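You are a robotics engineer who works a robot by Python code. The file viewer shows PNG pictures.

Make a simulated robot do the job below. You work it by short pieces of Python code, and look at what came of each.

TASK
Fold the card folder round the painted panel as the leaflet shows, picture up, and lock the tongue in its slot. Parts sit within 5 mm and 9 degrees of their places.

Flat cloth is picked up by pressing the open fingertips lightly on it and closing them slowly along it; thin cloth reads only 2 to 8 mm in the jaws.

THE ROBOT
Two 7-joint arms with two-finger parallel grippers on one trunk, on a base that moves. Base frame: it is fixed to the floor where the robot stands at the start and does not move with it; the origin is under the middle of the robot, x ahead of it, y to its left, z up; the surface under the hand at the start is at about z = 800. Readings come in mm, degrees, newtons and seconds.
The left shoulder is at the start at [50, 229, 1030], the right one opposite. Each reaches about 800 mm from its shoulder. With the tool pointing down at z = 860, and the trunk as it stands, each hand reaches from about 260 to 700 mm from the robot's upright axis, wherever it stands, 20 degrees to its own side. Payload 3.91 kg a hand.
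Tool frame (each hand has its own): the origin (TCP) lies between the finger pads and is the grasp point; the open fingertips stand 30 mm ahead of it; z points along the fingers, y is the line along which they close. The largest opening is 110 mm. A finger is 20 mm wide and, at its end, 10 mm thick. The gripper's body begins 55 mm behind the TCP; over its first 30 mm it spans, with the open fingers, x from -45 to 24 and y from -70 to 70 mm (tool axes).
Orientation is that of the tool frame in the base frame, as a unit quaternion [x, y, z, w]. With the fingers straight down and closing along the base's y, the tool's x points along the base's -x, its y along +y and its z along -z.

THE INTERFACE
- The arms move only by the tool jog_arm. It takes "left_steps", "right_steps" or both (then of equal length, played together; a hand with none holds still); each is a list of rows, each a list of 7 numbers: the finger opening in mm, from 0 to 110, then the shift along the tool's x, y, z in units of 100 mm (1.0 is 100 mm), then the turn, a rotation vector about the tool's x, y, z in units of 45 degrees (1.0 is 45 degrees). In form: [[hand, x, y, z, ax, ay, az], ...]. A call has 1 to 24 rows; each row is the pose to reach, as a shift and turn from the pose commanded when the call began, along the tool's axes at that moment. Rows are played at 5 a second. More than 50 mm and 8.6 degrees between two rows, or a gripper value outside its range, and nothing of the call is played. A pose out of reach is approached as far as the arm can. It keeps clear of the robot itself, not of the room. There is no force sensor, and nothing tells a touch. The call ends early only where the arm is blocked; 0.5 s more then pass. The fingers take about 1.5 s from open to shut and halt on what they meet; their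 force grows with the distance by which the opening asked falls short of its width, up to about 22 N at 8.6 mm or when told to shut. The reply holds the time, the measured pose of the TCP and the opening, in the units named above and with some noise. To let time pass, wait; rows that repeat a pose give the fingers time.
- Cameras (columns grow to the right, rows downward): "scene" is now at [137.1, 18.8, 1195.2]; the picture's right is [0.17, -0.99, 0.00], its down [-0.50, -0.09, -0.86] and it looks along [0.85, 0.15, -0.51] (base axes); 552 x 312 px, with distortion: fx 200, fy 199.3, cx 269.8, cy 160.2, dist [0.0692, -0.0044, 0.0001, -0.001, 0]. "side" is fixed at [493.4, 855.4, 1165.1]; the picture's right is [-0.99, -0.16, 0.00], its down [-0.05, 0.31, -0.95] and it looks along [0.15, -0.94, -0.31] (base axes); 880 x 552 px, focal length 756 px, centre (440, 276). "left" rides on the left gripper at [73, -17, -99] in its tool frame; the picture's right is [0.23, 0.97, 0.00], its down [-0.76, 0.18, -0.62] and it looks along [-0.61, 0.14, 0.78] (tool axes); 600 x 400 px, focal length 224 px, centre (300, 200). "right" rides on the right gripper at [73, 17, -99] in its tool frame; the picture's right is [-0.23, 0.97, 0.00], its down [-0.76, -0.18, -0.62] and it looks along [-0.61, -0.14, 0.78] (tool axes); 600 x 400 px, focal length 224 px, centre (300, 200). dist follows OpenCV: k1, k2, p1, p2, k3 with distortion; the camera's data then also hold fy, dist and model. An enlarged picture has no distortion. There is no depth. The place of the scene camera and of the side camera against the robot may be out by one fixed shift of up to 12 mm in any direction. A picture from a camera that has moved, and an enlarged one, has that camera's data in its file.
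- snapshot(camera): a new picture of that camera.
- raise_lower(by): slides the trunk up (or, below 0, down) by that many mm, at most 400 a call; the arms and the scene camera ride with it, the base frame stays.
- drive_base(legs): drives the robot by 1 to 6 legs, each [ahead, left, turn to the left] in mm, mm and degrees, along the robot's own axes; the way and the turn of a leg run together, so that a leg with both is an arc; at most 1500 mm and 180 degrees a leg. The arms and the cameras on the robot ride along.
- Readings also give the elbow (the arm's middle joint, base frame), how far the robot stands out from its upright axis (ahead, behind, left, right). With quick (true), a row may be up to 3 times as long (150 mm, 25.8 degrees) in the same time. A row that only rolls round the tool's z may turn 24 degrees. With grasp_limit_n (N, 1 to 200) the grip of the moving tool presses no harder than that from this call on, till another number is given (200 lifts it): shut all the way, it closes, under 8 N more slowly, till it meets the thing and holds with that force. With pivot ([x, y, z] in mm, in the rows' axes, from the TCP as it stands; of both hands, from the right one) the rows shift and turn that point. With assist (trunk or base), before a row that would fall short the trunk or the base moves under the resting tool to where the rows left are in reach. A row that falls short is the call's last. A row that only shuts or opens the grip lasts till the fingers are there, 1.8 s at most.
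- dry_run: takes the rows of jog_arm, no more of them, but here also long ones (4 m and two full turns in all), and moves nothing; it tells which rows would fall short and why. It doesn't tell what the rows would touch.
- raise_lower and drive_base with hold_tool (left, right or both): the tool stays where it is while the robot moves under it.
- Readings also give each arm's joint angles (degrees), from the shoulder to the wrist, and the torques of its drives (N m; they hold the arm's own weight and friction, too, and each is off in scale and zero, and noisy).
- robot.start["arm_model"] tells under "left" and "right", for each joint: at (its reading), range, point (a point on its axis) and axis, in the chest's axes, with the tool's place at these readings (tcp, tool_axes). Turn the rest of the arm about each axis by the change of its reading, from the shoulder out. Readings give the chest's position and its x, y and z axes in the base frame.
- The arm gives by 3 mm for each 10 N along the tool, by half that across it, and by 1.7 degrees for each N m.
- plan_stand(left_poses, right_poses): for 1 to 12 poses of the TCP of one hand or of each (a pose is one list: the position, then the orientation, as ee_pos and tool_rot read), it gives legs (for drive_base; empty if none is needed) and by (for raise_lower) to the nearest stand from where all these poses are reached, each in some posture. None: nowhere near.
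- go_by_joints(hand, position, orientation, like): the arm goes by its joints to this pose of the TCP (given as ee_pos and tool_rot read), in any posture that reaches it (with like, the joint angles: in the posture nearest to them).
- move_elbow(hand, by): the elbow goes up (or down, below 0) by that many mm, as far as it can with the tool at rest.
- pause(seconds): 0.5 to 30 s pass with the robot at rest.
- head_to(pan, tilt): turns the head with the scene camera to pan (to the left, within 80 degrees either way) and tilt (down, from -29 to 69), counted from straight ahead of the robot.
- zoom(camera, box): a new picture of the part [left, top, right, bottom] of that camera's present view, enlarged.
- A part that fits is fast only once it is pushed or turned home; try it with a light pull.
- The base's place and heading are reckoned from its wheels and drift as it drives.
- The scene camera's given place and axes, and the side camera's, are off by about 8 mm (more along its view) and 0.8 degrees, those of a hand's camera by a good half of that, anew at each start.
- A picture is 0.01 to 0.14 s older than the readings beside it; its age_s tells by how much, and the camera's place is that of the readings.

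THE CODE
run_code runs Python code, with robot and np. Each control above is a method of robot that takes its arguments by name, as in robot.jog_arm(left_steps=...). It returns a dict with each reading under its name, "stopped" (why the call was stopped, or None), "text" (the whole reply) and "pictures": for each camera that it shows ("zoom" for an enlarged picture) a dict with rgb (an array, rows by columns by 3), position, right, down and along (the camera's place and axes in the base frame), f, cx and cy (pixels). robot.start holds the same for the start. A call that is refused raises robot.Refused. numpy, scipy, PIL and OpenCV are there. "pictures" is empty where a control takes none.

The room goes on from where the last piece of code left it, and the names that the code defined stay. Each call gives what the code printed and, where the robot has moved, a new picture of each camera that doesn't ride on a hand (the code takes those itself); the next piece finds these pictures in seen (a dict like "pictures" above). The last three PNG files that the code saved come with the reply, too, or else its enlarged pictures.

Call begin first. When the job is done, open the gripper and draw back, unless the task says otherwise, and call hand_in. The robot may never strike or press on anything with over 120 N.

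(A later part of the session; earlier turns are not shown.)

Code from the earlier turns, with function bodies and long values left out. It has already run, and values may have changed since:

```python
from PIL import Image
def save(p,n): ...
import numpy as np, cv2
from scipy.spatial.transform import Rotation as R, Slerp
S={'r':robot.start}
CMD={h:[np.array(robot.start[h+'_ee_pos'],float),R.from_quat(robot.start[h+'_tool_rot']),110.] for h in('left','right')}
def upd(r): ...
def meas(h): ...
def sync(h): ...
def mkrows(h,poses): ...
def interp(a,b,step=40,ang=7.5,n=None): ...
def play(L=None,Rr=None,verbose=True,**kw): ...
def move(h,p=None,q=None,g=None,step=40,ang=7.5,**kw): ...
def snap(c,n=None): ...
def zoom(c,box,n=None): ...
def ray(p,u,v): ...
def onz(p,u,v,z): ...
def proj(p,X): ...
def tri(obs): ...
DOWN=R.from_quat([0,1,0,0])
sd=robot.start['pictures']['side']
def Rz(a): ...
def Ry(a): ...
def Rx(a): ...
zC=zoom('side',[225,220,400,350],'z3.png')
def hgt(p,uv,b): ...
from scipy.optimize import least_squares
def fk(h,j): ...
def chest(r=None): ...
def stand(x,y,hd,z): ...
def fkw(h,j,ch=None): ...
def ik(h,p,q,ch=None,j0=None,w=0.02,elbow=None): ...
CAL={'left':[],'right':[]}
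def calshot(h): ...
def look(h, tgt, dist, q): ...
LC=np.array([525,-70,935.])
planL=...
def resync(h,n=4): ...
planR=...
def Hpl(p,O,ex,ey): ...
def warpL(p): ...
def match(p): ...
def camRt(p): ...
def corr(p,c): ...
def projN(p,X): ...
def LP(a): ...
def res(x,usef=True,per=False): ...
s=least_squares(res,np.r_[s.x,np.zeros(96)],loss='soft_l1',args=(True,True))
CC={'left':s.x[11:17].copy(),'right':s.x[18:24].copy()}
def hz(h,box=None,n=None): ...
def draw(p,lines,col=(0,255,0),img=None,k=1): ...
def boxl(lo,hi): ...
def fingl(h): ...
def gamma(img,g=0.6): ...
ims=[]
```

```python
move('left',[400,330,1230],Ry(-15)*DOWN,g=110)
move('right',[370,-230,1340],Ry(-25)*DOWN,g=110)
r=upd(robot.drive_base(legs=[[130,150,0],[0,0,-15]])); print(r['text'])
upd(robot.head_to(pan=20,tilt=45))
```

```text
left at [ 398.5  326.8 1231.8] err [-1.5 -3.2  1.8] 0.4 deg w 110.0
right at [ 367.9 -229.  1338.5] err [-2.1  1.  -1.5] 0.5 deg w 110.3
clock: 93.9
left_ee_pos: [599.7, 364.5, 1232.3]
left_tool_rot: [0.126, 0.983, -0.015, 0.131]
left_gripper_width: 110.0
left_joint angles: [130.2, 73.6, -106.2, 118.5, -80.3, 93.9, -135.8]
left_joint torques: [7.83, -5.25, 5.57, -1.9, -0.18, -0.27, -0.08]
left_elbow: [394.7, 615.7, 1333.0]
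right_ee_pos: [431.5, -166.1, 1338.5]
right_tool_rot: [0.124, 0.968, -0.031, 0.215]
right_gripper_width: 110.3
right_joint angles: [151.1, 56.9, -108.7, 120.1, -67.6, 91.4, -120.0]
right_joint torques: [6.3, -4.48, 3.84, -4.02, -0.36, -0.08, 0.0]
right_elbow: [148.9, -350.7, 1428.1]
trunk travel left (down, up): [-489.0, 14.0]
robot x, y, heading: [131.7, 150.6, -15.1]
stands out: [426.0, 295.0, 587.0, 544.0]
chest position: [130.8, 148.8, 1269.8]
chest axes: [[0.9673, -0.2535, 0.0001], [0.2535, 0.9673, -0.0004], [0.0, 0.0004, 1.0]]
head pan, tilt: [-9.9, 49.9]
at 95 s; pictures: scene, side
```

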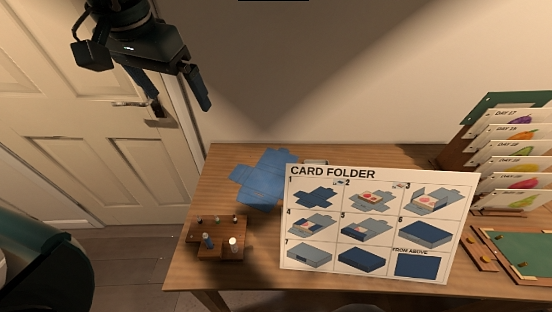

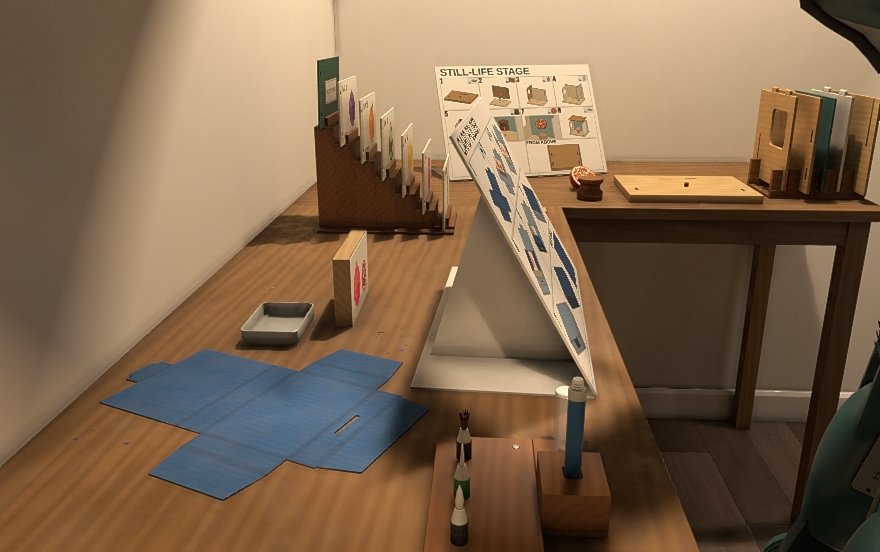

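```python
sync('left');sync('right')
def ride(fn,**kw):
    c0,C0=chest(); r=upd(fn(**kw)); upd(robot.pause(seconds=0.5))
    for h in CMD:
        if kw.get('hold_tool') in(h,'both'): continue
        sync(h)
    print('base',r['robot x, y, heading'],'chest',r['chest position'])
    return r
ride(robot.raise_lower,by=-70)
def chk(h,P):
    t=robot.dry_run(**{h+'_steps':mkrows(h,P)})['text']
    return t
def go(h,p=None,q=None,g=None,**kw):
    c=CMD[h]; t=(c[0] if p is None else np.array(p,float),c[1] if q is None else q,c[2] if g is None else g)
    tx=chk(h,[t])
    if 'every row' not in tx: raise RuntimeError(tx)
    r=move(h,p,q,g,**kw)
    if kw.get('verbose',True): print('   elbow',r[h+'_elbow'],'j',r[h+'_joint angles'])
    return r
def warp(p,z,x0,x1,y0,y1,s=0.25):
    # top view: up is +x, left is +y
    H=Hpl(p,np.array([x1,y1,z]),np.array([0,-s,0.]),np.array([-s,0,0.]))
    return cv2.warpPerspective(p['rgb'],H,(int((y1-y0)/s),int((x1-x0)/s)),flags=cv2.INTER_CUBIC|cv2.WARP_INVERSE_MAP)
go('left',[720,290,1060],Rz(-15)*Ry(-25)*DOWN); upd(robot.pause(seconds=0.5))
p=hz('left',None,'z1.png')
```

```text
base [131.7, 150.6, -15.1] chest [132.0, 148.3, 1199.8]
left at [ 720.9  292.9 1060.9] err [0.9 2.9 0.9] 0.3 deg w 110.0
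   elbow [468.9, 557.8, 1259.6] j [111.1, 57.8, -111.6, 103.5, -98.2, 66.3, -132.1]
at 99 s; pictures: scene, side, z1.png
```

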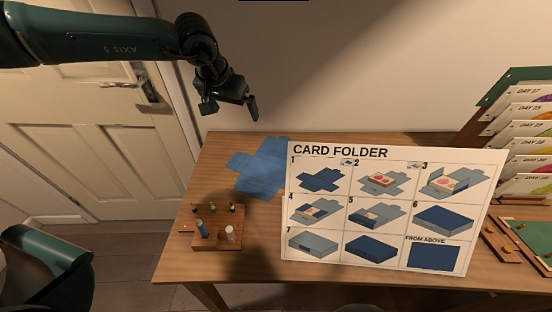

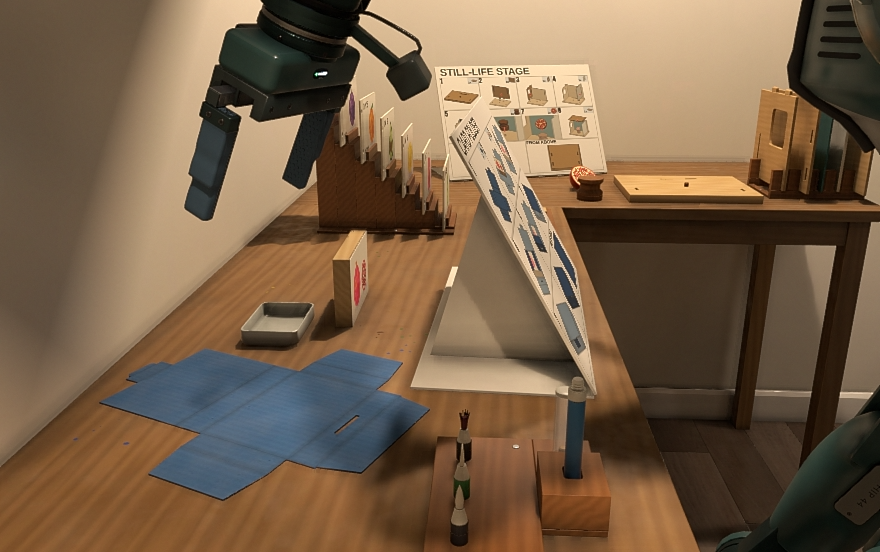

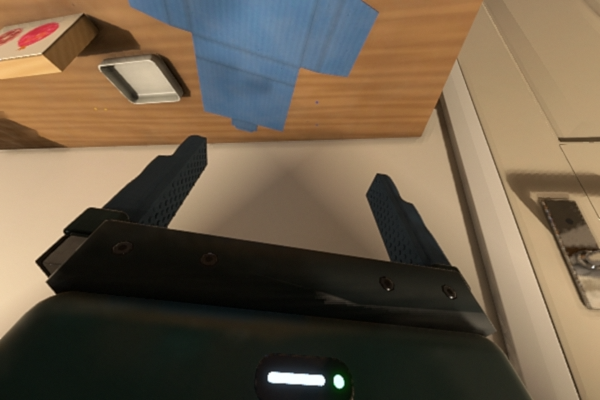

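```python
V=[]
for pp,q in(([680,290,1080],Rz(-15)*DOWN),([690,340,1010],Rz(-50)*DOWN),([740,260,1010],Rz(10)*DOWN)):
    go('left',pp,q); upd(robot.pause(seconds=0.5))
    V.append(hz('left',[150,0,450,200]))
Image.fromarray(np.hstack([v['rgb'] for v in V])).save('z1.png')
Image.fromarray(np.hstack([warp(v,802,580,1000,30,400,0.6) for v in V])).save('z2.png')
```

```text
left at [ 679.8  291.3 1079.9] err [-0.2  1.3 -0.1] 0.4 deg w 110.0
   elbow [487.3, 522.9, 1279.9] j [113.9, 49.8, -111.2, 92.1, -74.9, 86.8, -140.9]
Traceback (most recent call last):
  File "code22", line 4, in <module>
    go('left',pp,q); upd(robot.pause(seconds=0.5))
    ~~^^^^^^^^^^^^^
  File "code21", line 17, in go
    if 'every row' not in tx: raise RuntimeError(tx)
                              ^^^^^^^^^^^^^^^^^^^^^^
RuntimeError: left hand would fall short: row 1 (row 1: joint 7 at its end (1 is at the shoulder); short by 17.0 mm and 7.0 degrees; another posture of the arm reaches the last pose; with assist the robot looks for a place from which the rows are in reach)
at 101 s; pictures: scene, side, 177_zoom.png
```

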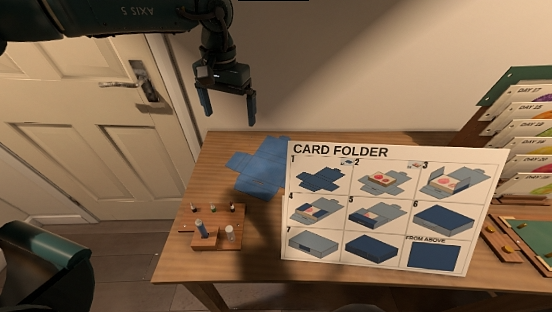

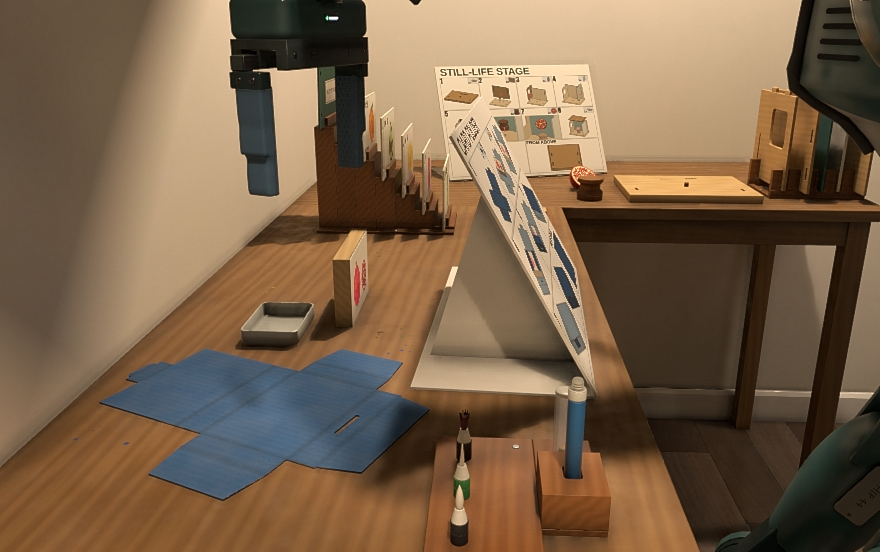

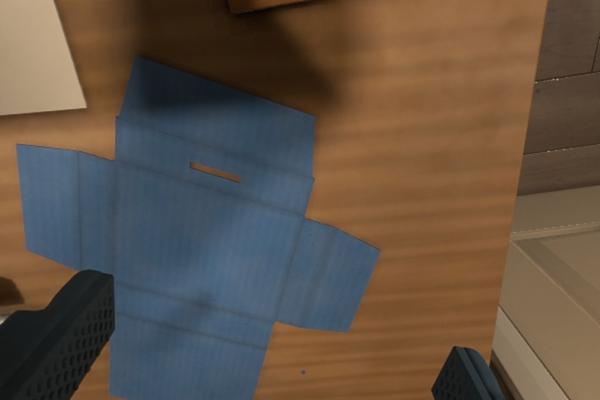

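```python
for pp,q in(([760,230,1040],Rz(75)*DOWN),([790,230,1030],Rz(165)*DOWN),([780,260,1020],Rz(230)*DOWN)):
    go('left',pp,q,ang=8); upd(robot.pause(seconds=0.5))
    V.append(hz('left',[150,0,450,200]))
    if len(V)==3: Vt=hz('left',[230,0,380,100])
Image.fromarray(np.vstack([np.hstack([v['rgb'] for v in V[:2]]),np.hstack([v['rgb'] for v in V[2:]])])).save('z1.png')
W=[warp(v,802,580,1000,30,400,0.6) for v in V]
Image.fromarray(np.vstack([np.hstack(W[:2]),np.hstack(W[2:])])).save('z2.png')
```

```text
left at [ 760.4  231.1 1040.5] err [0.4 1.1 0.5] 0.1 deg w 110.0
   elbow [532.7, 425.5, 1269.0] j [105.8, 30.1, -114.9, 63.6, -70.1, 81.6, -61.2]
left at [ 792.2  232.4 1029.8] err [ 2.2  2.4 -0.2] 0.5 deg w 110.0
   elbow [540.3, 389.4, 1269.1] j [105.5, 23.4, -123.5, 50.8, -61.2, 79.0, 20.5]
left at [ 781.7  262.3 1020. ] err [1.7 2.3 0. ] 0.3 deg w 110.0
   elbow [535.7, 423.6, 1269.4] j [106.8, 29.6, -124.2, 58.8, -63.4, 76.7, 86.4]
at 110 s; pictures: scene, side, z1.png, z2.png
```

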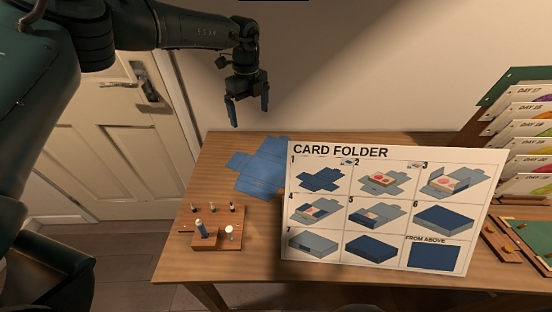

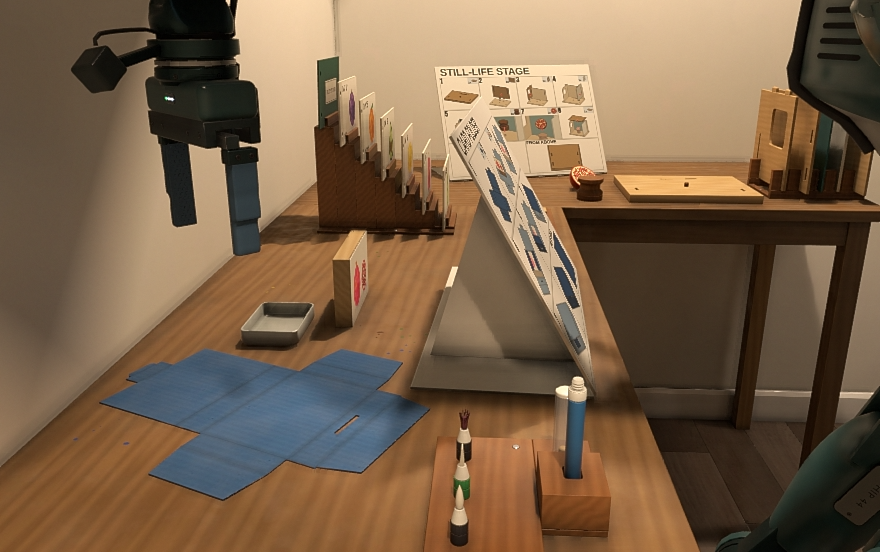

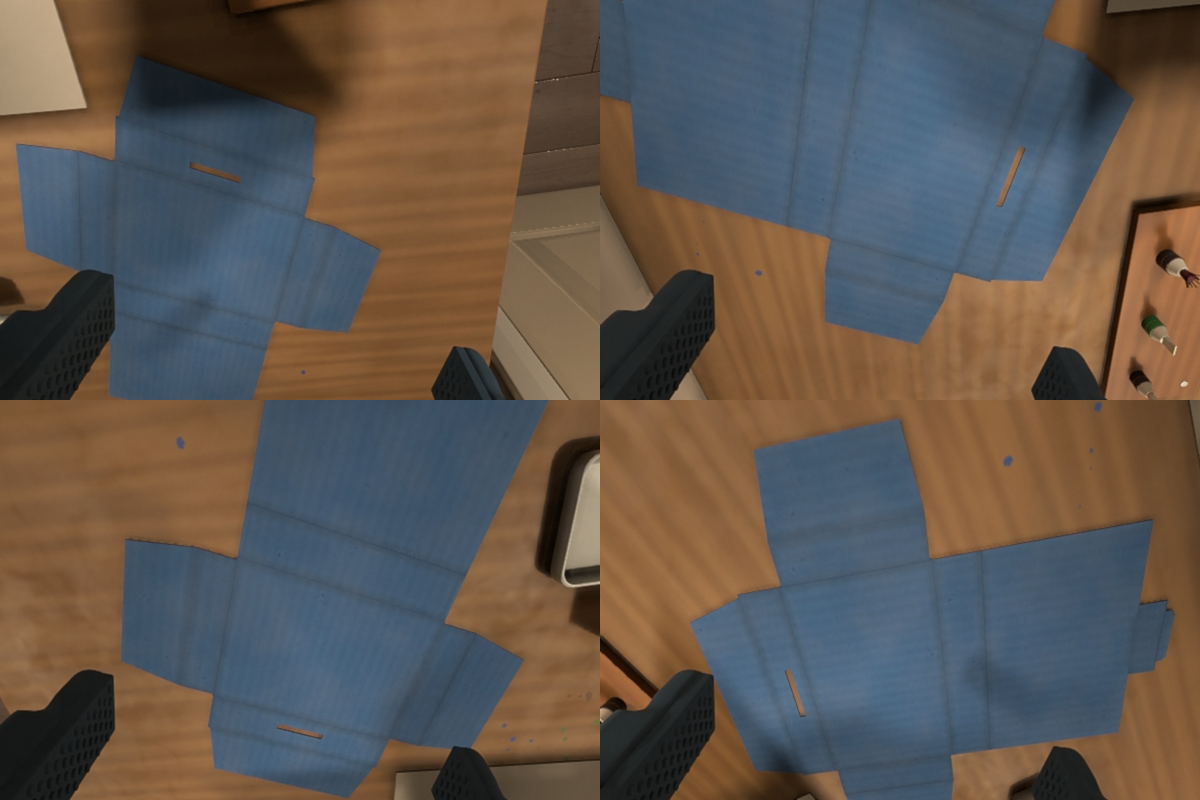

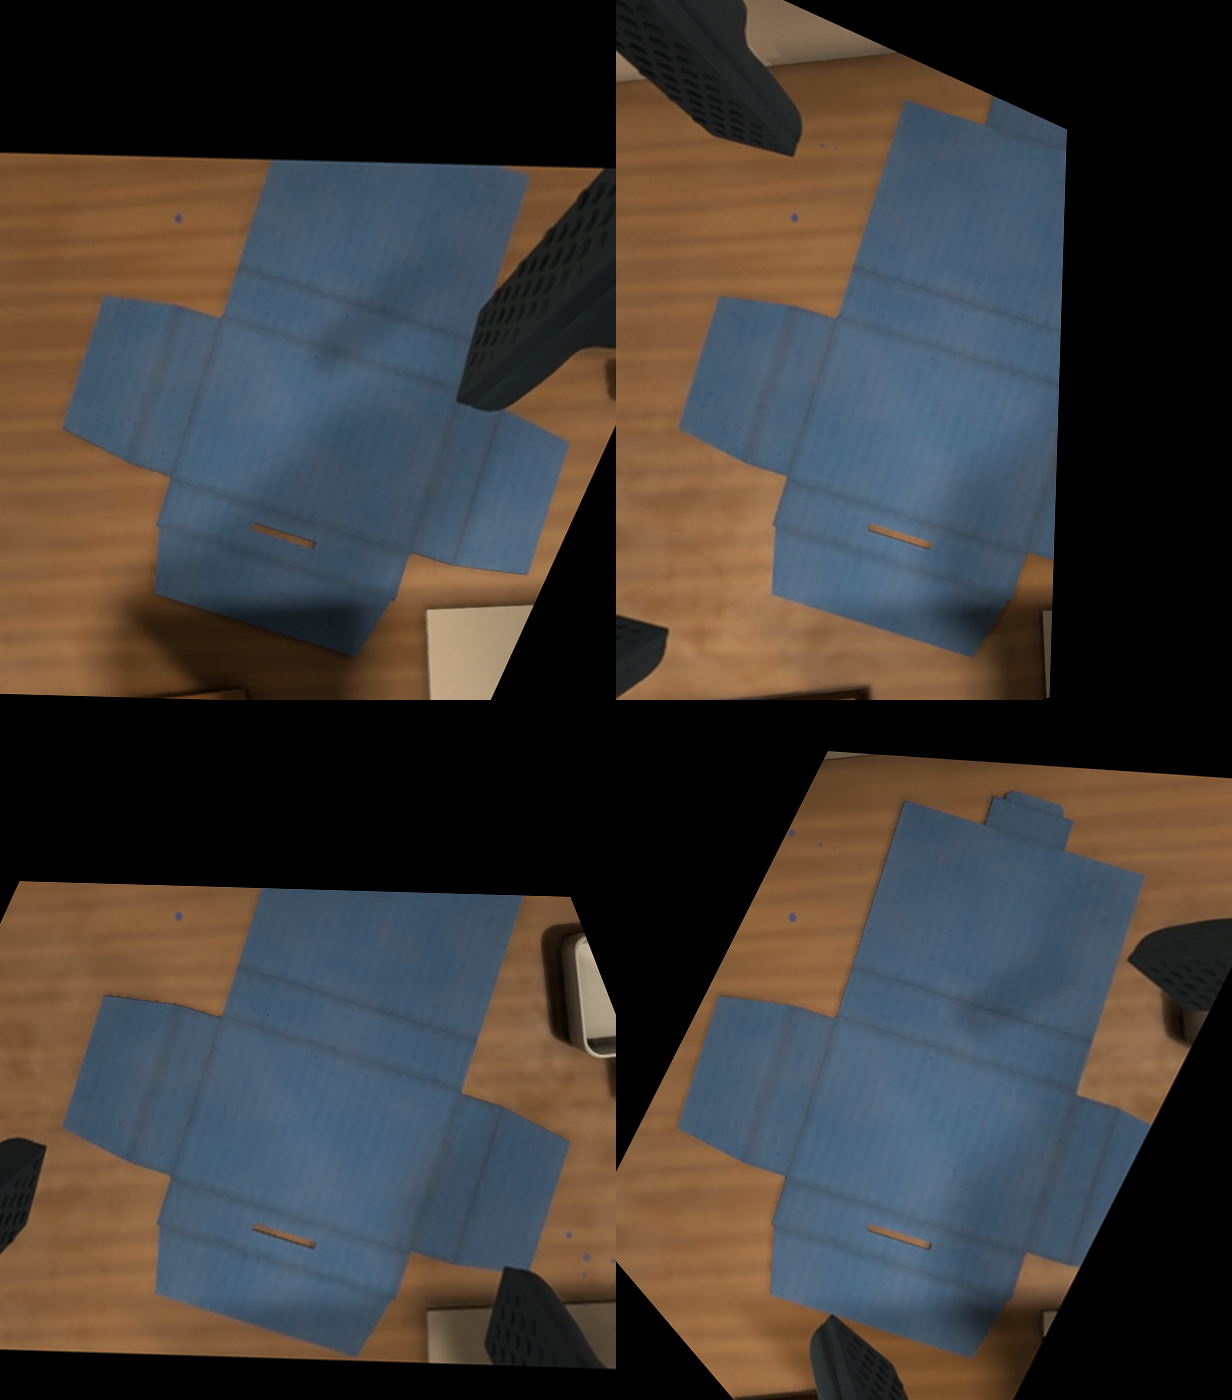

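```python
CF={'c':np.array([738.9,210.0,800.]),'h':-17.7}
def cw(u,v=None,z=None):
    X=np.array([u,v,z],float) if v is not None else np.array(u,float)
    return Rz(CF['h']).apply(X)+CF['c']
def wc(X): return Rz(CF['h']).inv().apply(np.array(X,float)-CF['c'])
def cwarp(p,z,u0,u1,v0,v1,s=0.25,grid=10,gam=1):
    Rm=Rz(CF['h']); H=Hpl(p,cw(u1,v1,z),Rm.apply([0,-s,0.]),Rm.apply([-s,0,0.]))
    im=cv2.warpPerspective(gamma(p['rgb'],gam),H,(int((v1-v0)/s),int((u1-u0)/s)),flags=cv2.INTER_CUBIC|cv2.WARP_INVERSE_MAP)
    if grid:
        for u in np.arange(np.ceil(u0/grid)*grid,u1,grid):
            r_=int(round((u1-u)/s)); cv2.putText(im,'%d'%u,(2,r_+4),0,0.4,(255,255,0),1)
            for v in np.arange(np.ceil(v0/grid)*grid,v1,grid):
                c_=int(round((v1-v)/s)); cv2.drawMarker(im,(c_,r_),(255,255,0),cv2.MARKER_CROSS,4)
        for v in np.arange(np.ceil(v0/grid)*grid,v1,grid): cv2.putText(im,'%d'%v,(int((v1-v)/s)-10,12),0,0.35,(255,255,0),1)
    return im
def zat(h,X,half,n=None,base=None):
    p=base or hz(h); c=projN(p,np.array(X,float)); H,Wd=p['rgb'].shape[:2]; a=half*H/Wd
    cx=np.clip(c[0],half,Wd-half); cy=np.clip(c[1],a,H-a)
    return hz(h,[cx-half,cy-a,cx+half,cy+a],n)
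Image.fromarray(cwarp(V[3],2,-130,230,-160,160,0.3)).save('z1.png')
pt=zat('left',cw(200,0,2),50); ps=zat('left',cw(-65,0,2),50)
Image.fromarray(np.hstack([cwarp(pt,2,175,225,-40,40,0.1,5),cwarp(ps,2,-90,-40,-40,40,0.1,5)])).save('z2.png')
```

```text
at 110 s; pictures: z1.png, z2.png
```

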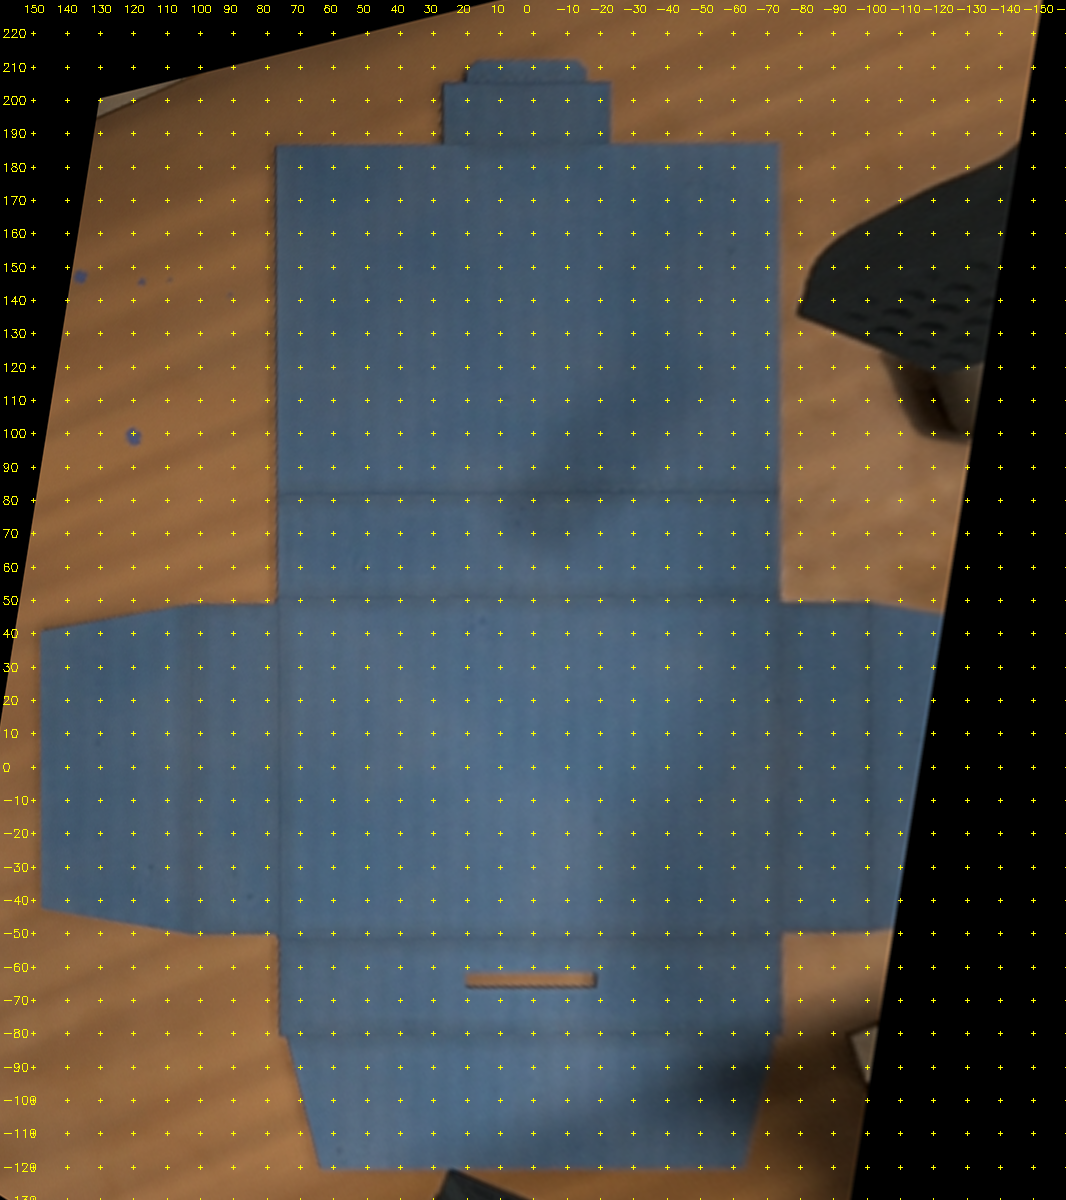

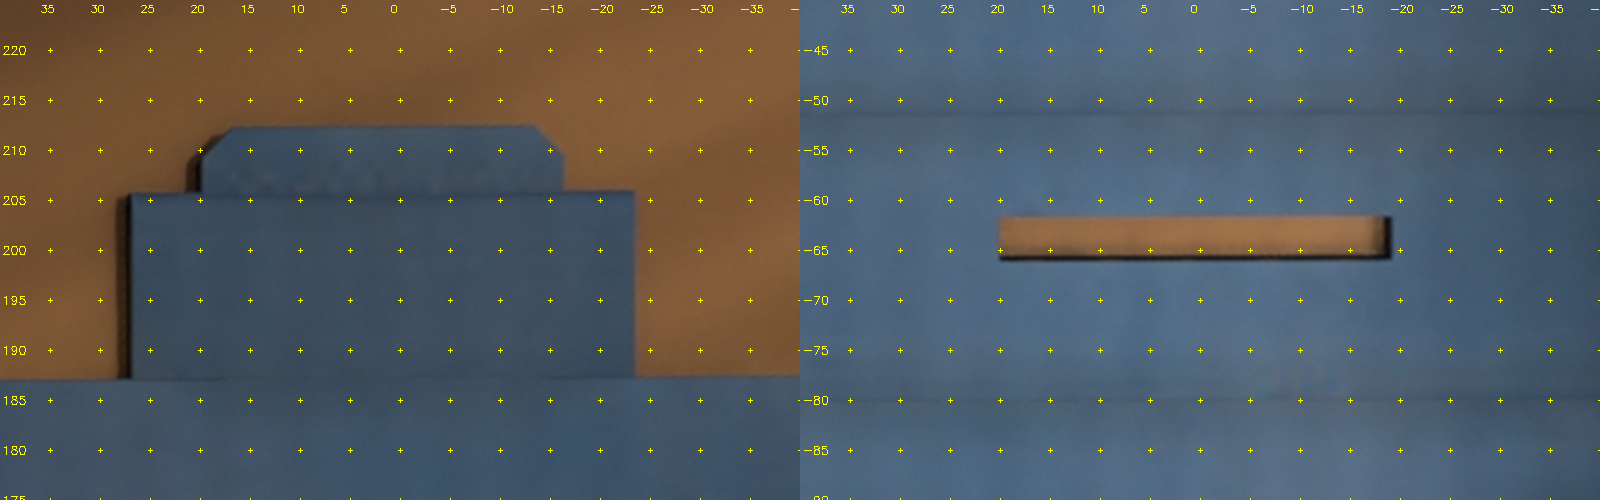

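```python
from scipy.ndimage import map_coordinates
TH=2.0
CH={'L':((0,1),75,[(27,49.7,49.7),(45,49.7,42)]),'R':((0,-1),75,[(27,49.7,49.7),(45,49.7,42)]),
    'F':((-1,0),51.15,[(28.7,75.3,75.3),(40.5,73,63.5)]),'B':((1,0),51.15,[(31.3,75.3,75.3),(104.9,75.3,75.3),(18.5,25.2,25.2),(6.7,18.2,18.2)])}
def chain(k,ang):
    # hinge points (distance out, height) and cumulative angles
    d,r0,segs=CH[k]; P=[np.array([r0,TH/2])]; A=np.cumsum(ang)
    for (l,_,_),a in zip(segs,A): P.append(P[-1]+l*np.array([np.cos(np.radians(a)),np.sin(np.radians(a))]))
    return P,A
def c3(k,rz,lat):
    d=CH[k][0]; return np.array([d[0]*rz[0]-d[1]*lat,d[1]*rz[0]+d[0]*lat,rz[1]])
def cardpolys(A=None,side=1,keys='LRFB'):
    A=A or {}; out=[]
    for k in keys:
        segs=CH[k][2]; P,An=chain(k,A.get(k,[0]*len(segs)))
        for i,(l,w0,w1) in enumerate(segs):
            n=side*TH/2*np.array([-np.sin(np.radians(An[i])),np.cos(np.radians(An[i]))])
            out.append(np.array([c3(k,P[i]+n,w0),c3(k,P[i+1]+n,w1),c3(k,P[i+1]+n,-w1),c3(k,P[i]+n,-w0),c3(k,P[i]+n,w0)]))
            if k=='F' and i==0:
                e=(P[1]-P[0])/l; a=P[0]+e*10.2+n; b=P[0]+e*14.8+n
                out.append(np.array([c3(k,a,19.5),c3(k,b,19.5),c3(k,b,-19.5),c3(k,a,-19.5),c3(k,a,19.5)]))
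    return out
def cardl(A=None,side=1,keys='LRFB'): return [cw(p) for p in cardpolys(A,side,keys)]
def flat_edges(keys='LRFB'):
    E=[]
    for k in keys:
        segs=CH[k][2]; P,_=chain(k,[0]*len(segs)); up=np.array([0,TH/2])
        for i,(l,w0,w1) in enumerate(segs):
            if l>10:
                E.append((c3(k,P[i+1]+up,w1),c3(k,P[i]+up,w0))); E.append((c3(k,P[i]+up,-w0),c3(k,P[i+1]+up,-w1)))
        E.append((c3(k,P[-1]+up,-w1+3),c3(k,P[-1]+up,w1-3)))
        if k=='B':
            E.append((c3(k,P[2]+up,28),c3(k,P[2]+up,75))); E.append((c3(k,P[2]+up,-75),c3(k,P[2]+up,-28)))
    return E
def blue(p):
    im=p['rgb'].astype(float); return im[...,2]-im[...,0]
def edgeobs(p,E,rng,tf=cw,minstep=35):
    B=blue(p); H,Wd=B.shape; obs=[]
    for a,b in E:
        L=np.linalg.norm(b-a)
        for t in np.arange(3,L-2,4)/L:
            X=a+(b-a)*t; u=projN(p,tf(X)); d=projN(p,tf(X+(b-a)/L))-u; d/=np.linalg.norm(d); n=np.array([-d[1],d[0]])
            s_=np.arange(-rng,rng+.01,0.25); U=u+np.outer(s_,n)-0.5
            if U.min()<1 or U[:,0].max()>Wd-2 or U[:,1].max()>H-2: continue
            f=map_coordinates(B,[U[:,1],U[:,0]],order=1)
            if f[0]<f[-1]: f=f[::-1]; s_=s_[::-1]
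            if f[0]<15 or f[-1]>-12 or f[0]-f[-1]<minstep: continue
            lv=max(f[:8].mean()*0.35,4); i=np.argmax(f<lv)
            if i<2: continue
            sx=s_[i-1]+(s_[i]-s_[i-1])*(f[i-1]-lv)/(f[i-1]-f[i])
            obs.append((*X,*(u+sx*n),*n))
    return np.array(obs)
def fitcard(pics,keys='LRFB',freez=False,rngs=(14,6,5)):
    for rng in rngs:
        OB=[edgeobs(p,flat_edges(keys),rng) for p in pics]
        def f(x):
            out=[]
            for p,o in zip(pics,OB):
                if len(o)==0: continue
                X=Rz(CF['h']+x[2]).apply(o[:,:3])+CF['c']+[x[0],x[1],x[3] if freez else 0]
                out.append(((projN(p,X)-o[:,3:5])*o[:,5:7]).sum(1))
            return np.concatenate(out)
        s=least_squares(f,np.zeros(4),loss='soft_l1',f_scale=0.7)
        CF['c']=CF['c']+[s.x[0],s.x[1],s.x[3] if freez else 0]; CF['h']+=s.x[2]
    print('card',CF['c'],round(CF['h'],2),'n',len(s.fun),'med',np.median(np.abs(s.fun)))
fitcard(V,freez=True)
c0=dict(CF)
for v in V: fitcard([v]); CF.update(c0)
sd=snap('side'); sz=zoom('side',[80,310,460,530])
SC=np.zeros(6)
Xs=np.array([cw(187.3,75.3,2),cw(187.3,-75.3,2),cw(42,147,2),cw(-42,147,2),cw(-120.3,63.5,2),cw(-120.3,-63.5,2),cw(-42,-147,2),cw(42,-147,2)]); Us=np.array([(100,403),(207,349),(150,474),(222,499),(361,472),(430,409),(402,362),(340,349)])+.5
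SC=least_squares(lambda c:np.r_[(projN(corr(sd,c),Xs)-Us).ravel(),c*[.05,.05,.05,.5,.5,.5]],SC).x; print(SC)
for rng in(8,5):
    o=edgeobs(corr(sz,SC),flat_edges(),rng)
    s=least_squares(lambda c:np.r_[((projN(corr(sz,c),cw(o[:,:3]))-o[:,3:5])*o[:,5:7]).sum(1),c*[.05,.05,.05,.5,.5,.5]],SC,loss='soft_l1'); SC=s.x; print(SC,len(o),np.median(np.abs(s.fun)))
Image.fromarray(draw(corr(sz,SC),cardl(),k=1.8)).save('z1.png')
```

```text
card [738.98 210.45 798.56] -17.49 n 775 med 0.35964624601298706
card [740.43 210.66 798.56] -17.54 n 181 med 0.6190044374861574
card [738.88 211.01 798.56] -17.41 n 161 med 0.23431366357608513
card [738.5  210.19 798.56] -17.49 n 207 med 0.4535854515447291
card [738.96 210.29 798.56] -17.45 n 229 med 0.14541704272397965
[13.39 -0.72  0.04  0.31  0.31 -0.28]
[10.96  0.    0.96  0.26  0.15 -0.07] 257 0.22053731026199264
[10.91 -0.05  0.96  0.27  0.14 -0.07] 262 0.21061751195461426
at 110 s; pictures: z1.png
```

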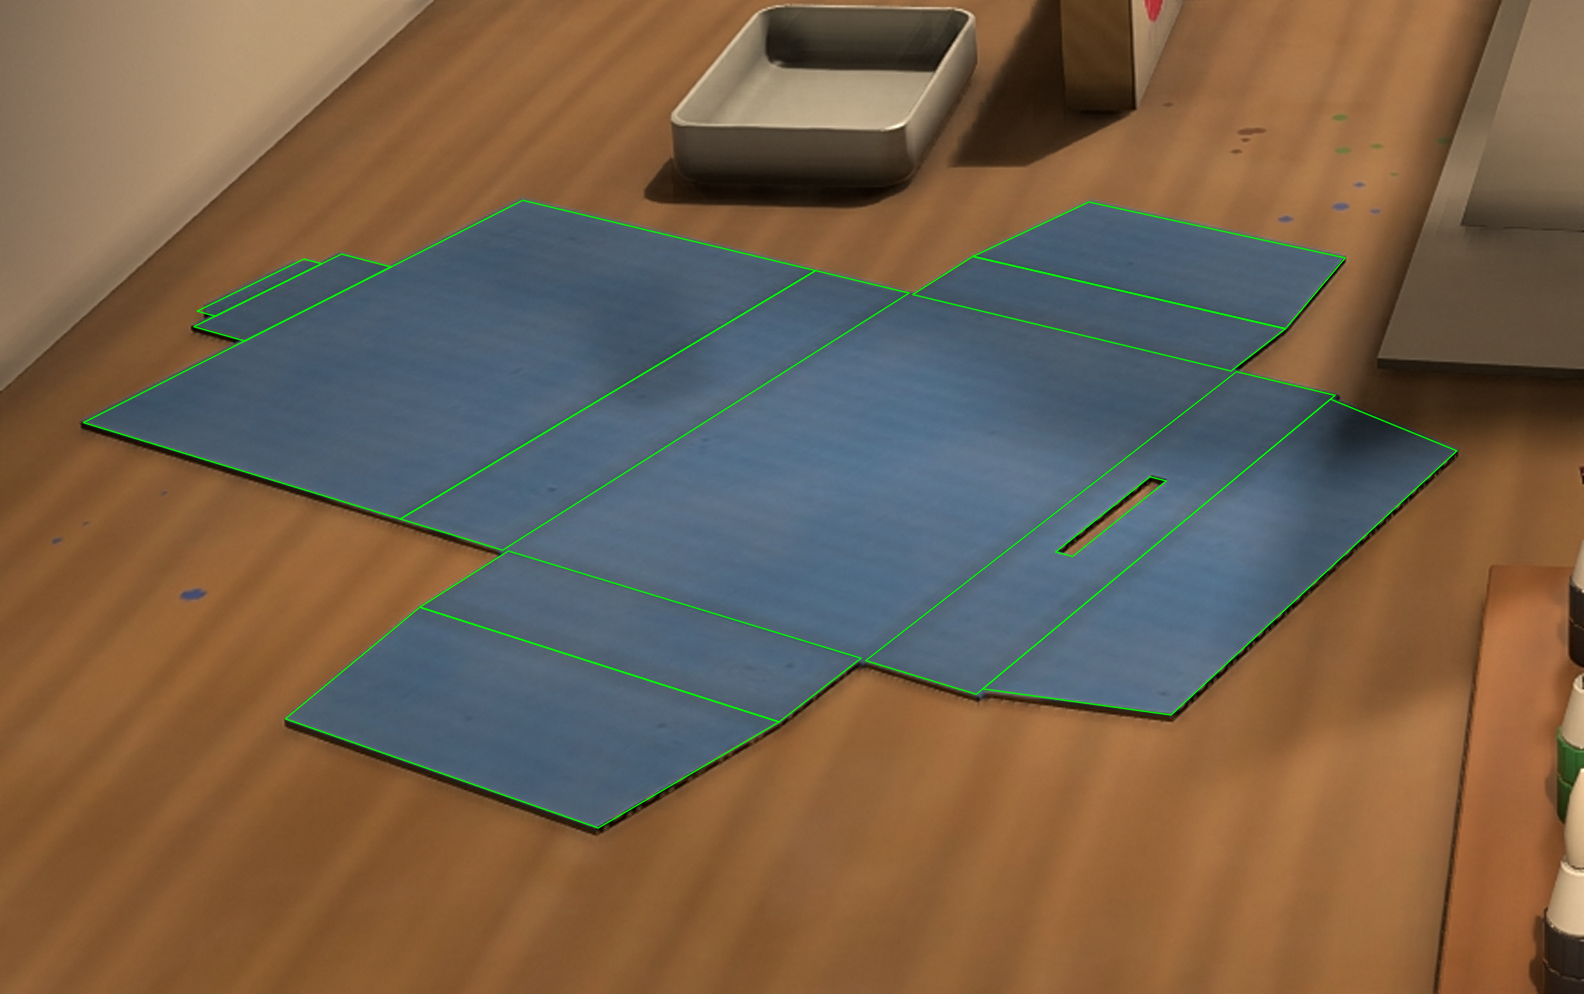

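```python
SIDE=corr(sd,SC)   # true side camera in the present frame
def sz_(box=None,n=None):
    p=zoom('side',box) if box is not None else snap('side')
    for k in('position','right','down','along'): p[k]=SIDE[k]
    if n: save(p,n)
    return p
def szat(X,half,n=None):
    c=projN(SIDE,np.array(X,float)); a=half*552/880
    cx=np.clip(c[0],half,880-half); cy=np.clip(c[1],a,552-a)
    return sz_([cx-half,cy-a,cx+half,cy+a],n)
zc=dict(zC); zc.update({k:SIDE[k] for k in('position','right','down','along')})
b1=onz(zc,538,455,799);b2=onz(zc,610,455,799);b3=onz(zc,678,301,799); print(b1,b2,b3,hgt(zc,(598,169),b2))
go('left',[750,170,1030],Rz(160)*DOWN,ang=8)
go('left',[745,120,1010],Rz(96)*Ry(0)*DOWN,ang=8) if False else None
def tool(z,x):
    z=np.array(z,float); z/=np.linalg.norm(z); x=np.array(x,float); x-=z*(x@z); x/=np.linalg.norm(x)
    return R.from_matrix(np.column_stack([x,np.cross(z,x),z]))
a_=(b3-b2)/np.linalg.norm(b3-b2); print(a_)
qP=tool(a_*np.sin(np.radians(60))+[0,0,-np.cos(np.radians(60))],[0,0,1])
PG=(b1+b2)/2+a_*25+[0,0,58]; print(PG)
for p in(PG,PG-qP.apply([0,0,100]),PG+[0,0,150]):
    print(chk('left',[(p,qP,60)])); j,e,pts=ik('left',p,qP); print(j,e,pts[3],pts[5])
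```

```text
[763.17 -12.28 799.  ] [741.7  -15.75 799.  ] [ 756.79 -155.01  799.  ] [741.75 -15.73 889.3 ]
left at [ 751.2  171.6 1029.4] err [ 1.2  1.6 -0.6] 0.3 deg w 110.0
   elbow [544.0, 380.5, 1263.6] j [104.3, 22.1, -115.0, 60.7, -68.7, 80.4, 28.3]
[ 0.11 -0.99  0.  ]
[755.13 -38.87 857.  ]
every row is in reach
[ 61.52   3.08 -72.91  26.37 -50.55  42.8  -85.71] 0.05402159797304051 [ 505.18  284.05 1057.35] [737.35 124.69 952.08]
every row is in reach
[ 60.49  26.82 -73.11  60.36 -59.04  39.72 -68.59] 0.02195053397805059 [ 513.13  411.41 1064.86] [ 728.03  210.78 1002.06]
every row is in reach
[ 74.26  16.71 -78.26  55.57 -62.17  40.31 -53.54] 0.01940705102018006 [ 539.64  350.26 1122.19] [ 737.34  124.69 1102.04]
at 113 s; pictures: scene, side
```

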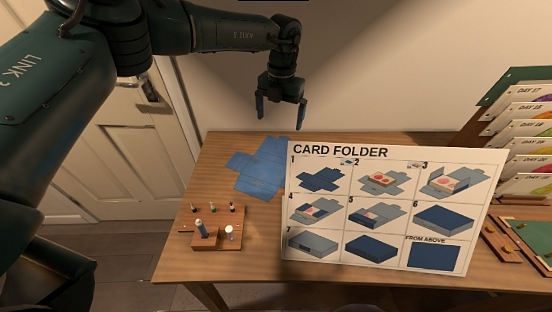

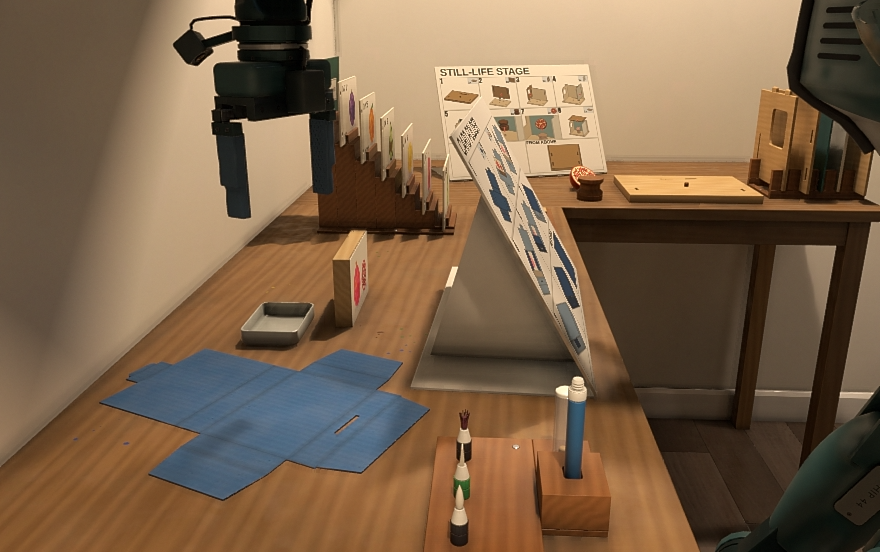

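```python
gy,gt=np.meshgrid(np.linspace(0,1,30),np.linspace(0,1,22))
LEAF=(np.array([598,143,1067.])+gy[...,None]*[19,-424,0]+gt[...,None]*[-155,-3,-265]).reshape(-1,3)
LEAF=np.vstack([LEAF,[[x,138,803] for x in range(450,640,10)],[[610-30*t,118,800+200*t] for t in np.linspace(0,1,20)]])
def segd(a,b,P):
    t=np.clip(((P-a)@(b-a))/((b-a)@(b-a)),0,1); return np.linalg.norm(P-(a+t[:,None]*(b-a)),axis=1).min()
def clear(h,j=None,ch=None):
    P,M,pts=fkw(h,S['r'][h+'_joint angles'] if j is None else j,ch); s_=1 if h=='right' else -1
    cam=P+M@[78,17*s_,-105]
    return dict(upper=round(segd(pts[1],pts[3],LEAF)-60),fore=round(segd(pts[3],pts[5],LEAF)-45),wrist=round(segd(pts[5],P+M@[0,0,-70],LEAF)-45),body=round(segd(P+M@[-10,-50,-70],P+M@[-10,50,-70],LEAF)-40),cam=round(segd(cam,cam+1,LEAF)-30),camz=round(cam[2]-30),elbow=pts[3].round())
go('left',[740,260,1080],Rz(110)*DOWN,ang=8)
ride(robot.drive_base,legs=[[10,0,-10]])
go('left',PG-qP.apply([0,0,110])+[0,0,60],qP,g=64); print(clear('left'))
go('left',PG-qP.apply([0,0,90]),qP); print(clear('left'))
upd(robot.pause(seconds=0.5))
pp=hz('left',[150,40,450,240],'z1.png')
```

```text
left at [ 740.7  263.8 1079.3] err [ 0.7  3.8 -0.7] 0.6 deg w 110.0
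   elbow [514.8, 467.2, 1281.8] j [111.1, 37.8, -112.7, 72.4, -71.3, 85.9, -24.8]
base [136.1, 146.6, -24.8] chest [141.1, 145.3, 1196.8]
left at [745.7  55.  969.9] err [ 0.84 -0.84 -2.1 ] 0.2 deg w 64.3
   elbow [560.0, 458.0, 1134.8] j [71.7, 51.5, -87.1, 84.4, -51.3, 29.1, -58.5]
{'upper': 254, 'fore': 105, 'wrist': 97, 'body': 68, 'cam': 129, 'camz': 1059, 'elbow': array([ 559.,  458., 1132.])}
left at [746.   39.8 898.5] err [-0.73  1.18 -3.5 ] 0.1 deg w 64.3
   elbow [555.7, 429.3, 1087.0] j [61.6, 44.9, -82.6, 75.5, -48.7, 27.9, -69.0]
{'upper': 228, 'fore': 108, 'wrist': 103, 'body': 59, 'cam': 135, 'camz': 988, 'elbow': array([ 556.,  432., 1088.])}
at 119 s; pictures: scene, side, z1.png
```

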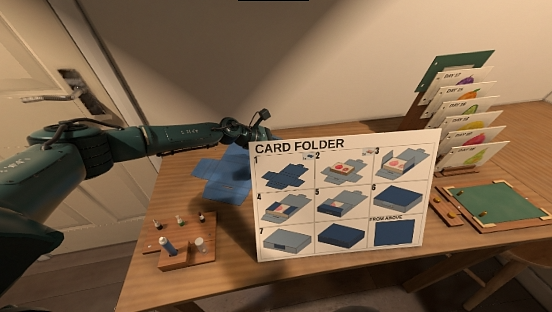

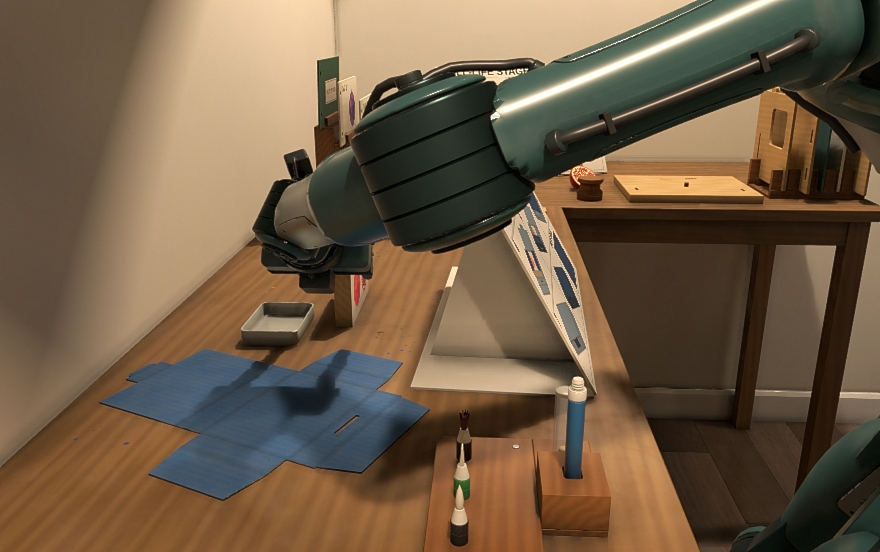

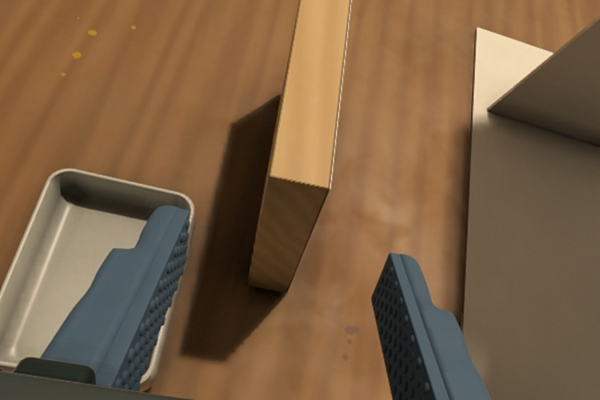

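```python
pp2=hz('left',[200,0,400,200]); 
t1=onz(pp,270,177,889.3); t2=onz(pp,331,190,889.3); t3=onz(pp,300,0,889.3); t4=onz(pp,352,0,889.3)
print(t1,t2,t3,t4,onz(pp,249,286,799),onz(pp,286,293,799))
a2=(t3+t4-t1-t2); d1=(t3-t1)/np.linalg.norm(t3-t1); d2=(t4-t2)/np.linalg.norm(t4-t2); print(d1,d2,a_, (t1+t2)/2,(b1+b2)/2)
pf=hz('left',None,'z1.png')
```

```text
[760.65  -9.8  889.3 ] [738.85 -12.52 889.3 ] [ 771.07 -103.15  889.3 ] [ 749.81 -115.07  889.3 ] [759.65  -9.84 799.  ] [739.62 -12.04 799.  ]
[ 0.11 -0.99  0.  ] [ 0.11 -0.99  0.  ] [ 0.11 -0.99  0.  ] [749.75 -11.16 889.3 ] [752.43 -14.02 799.  ]
at 119 s; pictures: z1.png
```

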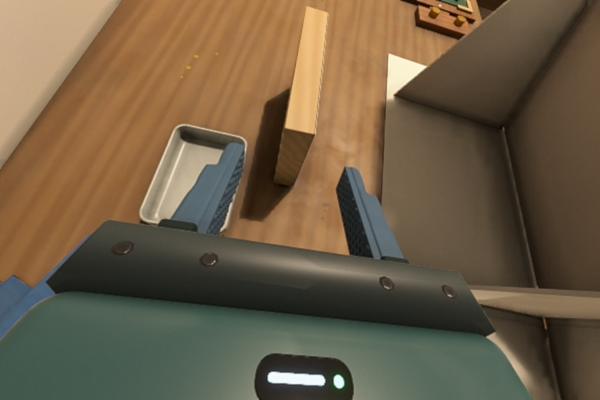

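```python
PG=np.array([749.75,-11.2,799])+a_*25+[0,0,60]
go('left',PG-qP.apply([0,0,40]),qP,step=20); print(clear('left'))
go('left',PG,qP,step=12); print(clear('left'))
hz('left',[150,40,450,240],'z1.png')
move('left',g=30); 
r=move('left',g=0,grasp_limit_n=200); upd(robot.pause(seconds=0.5)); print(S['r']['left_gripper_width'])
hz('left',[150,40,450,240],'z2.png')
```

```text
left at [748.3  -0.9 877. ] err [-0.41  0.72 -2.  ] 0.3 deg w 64.3
   elbow [560.9, 393.1, 1070.1] j [60.7, 36.7, -82.5, 67.8, -49.5, 26.9, -69.9]
{'upper': 190, 'fore': 90, 'wrist': 100, 'body': 72, 'cam': 142, 'camz': 967, 'elbow': array([ 561.,  390., 1072.])}
left at [752.1 -36.6 856.1] err [-0.34 -0.55 -2.9 ] 0.1 deg w 64.3
   elbow [555.5, 344.6, 1054.0] j [59.3, 28.3, -80.6, 57.6, -49.0, 28.1, -73.4]
{'upper': 147, 'fore': 74, 'wrist': 101, 'body': 96, 'cam': 154, 'camz': 947, 'elbow': array([ 558.,  348., 1055.])}
left at [752.2 -36.6 856.1] err [-0.24 -0.55 -2.9 ] 0.1 deg w 29.9
left at [752.2 -36.6 856.1] err [-0.24 -0.55 -2.9 ] 0.1 deg w 21.8
21.6
at 124 s; pictures: scene, side, z1.png, z2.png
```

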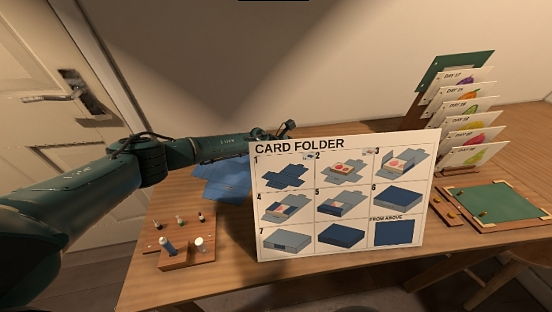

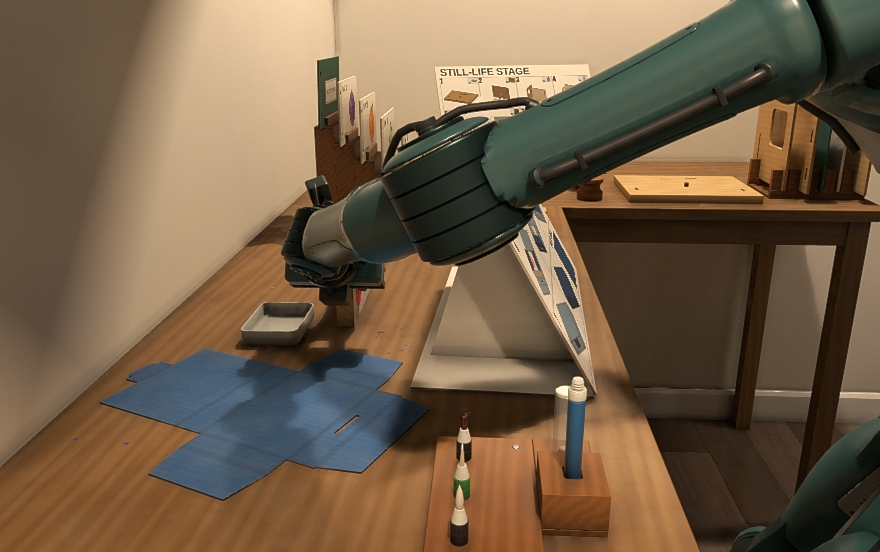

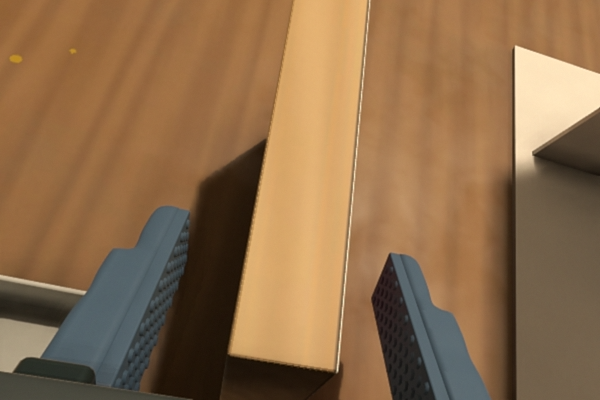

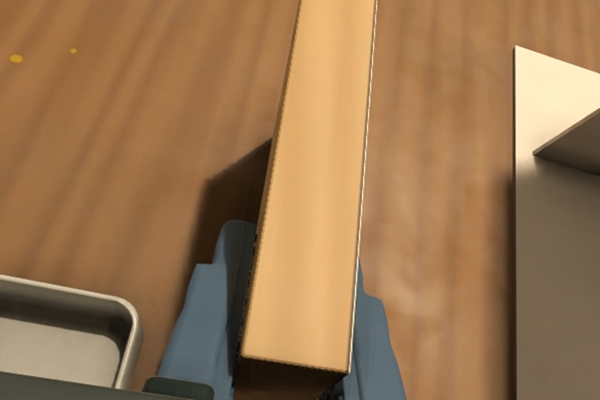

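```python
pt_,qt_=meas('left')
Pc=np.array([749.75,-11.2,799])+a_*70+[0,0,45]; Pc-=qt_.apply([0,1,0])*(qt_.apply([0,1,0])@(Pc-pt_))
PR=R.from_matrix(np.column_stack([[0,0,1],-a_,np.cross([0,0,1],-a_)]))
PIN={'left':(qt_.inv().apply(Pc-pt_),qt_.inv()*PR)}; print(PIN['left'][0])
def panel_l(h):
    p,q=meas(h); c=p+q.apply(PIN[h][0]); Q=q*PIN[h][1]
    return [Q.apply(l)+c for l in boxl([-45,-70,-11],[45,70,11])]
pA=hz('left')
go('left',PG+[0,0,60],step=12); print(clear('left'))
go('left',[735,200,1020],step=25); print(clear('left'))
pB=hz('left')
Image.fromarray(np.hstack([pA['rgb'],draw(pB,panel_l('left'))])).save('z1.png')
```

```text
[11.82  0.   44.56]
left at [752.4 -36.  917.9] err [-0.04  0.05 -1.1 ] 0.2 deg w 21.6
   elbow [574.6, 365.1, 1103.0] j [69.2, 33.4, -89.1, 67.2, -49.1, 25.6, -62.6]
{'upper': 167, 'fore': 64, 'wrist': 102, 'body': 103, 'cam': 134, 'camz': 1007, 'elbow': array([ 576.,  366., 1101.])}
left at [ 736.1  199.3 1018.3] err [ 1.1 -0.7 -1.7] 0.3 deg w 21.6
   elbow [495.6, 555.8, 1163.9] j [69.6, 74.1, -79.9, 94.1, -41.9, 41.9, -68.2]
{'upper': 319, 'fore': 211, 'wrist': 132, 'body': 104, 'cam': 170, 'camz': 1110, 'elbow': array([ 495.,  557., 1165.])}
at 128 s; pictures: scene, side, z1.png
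```

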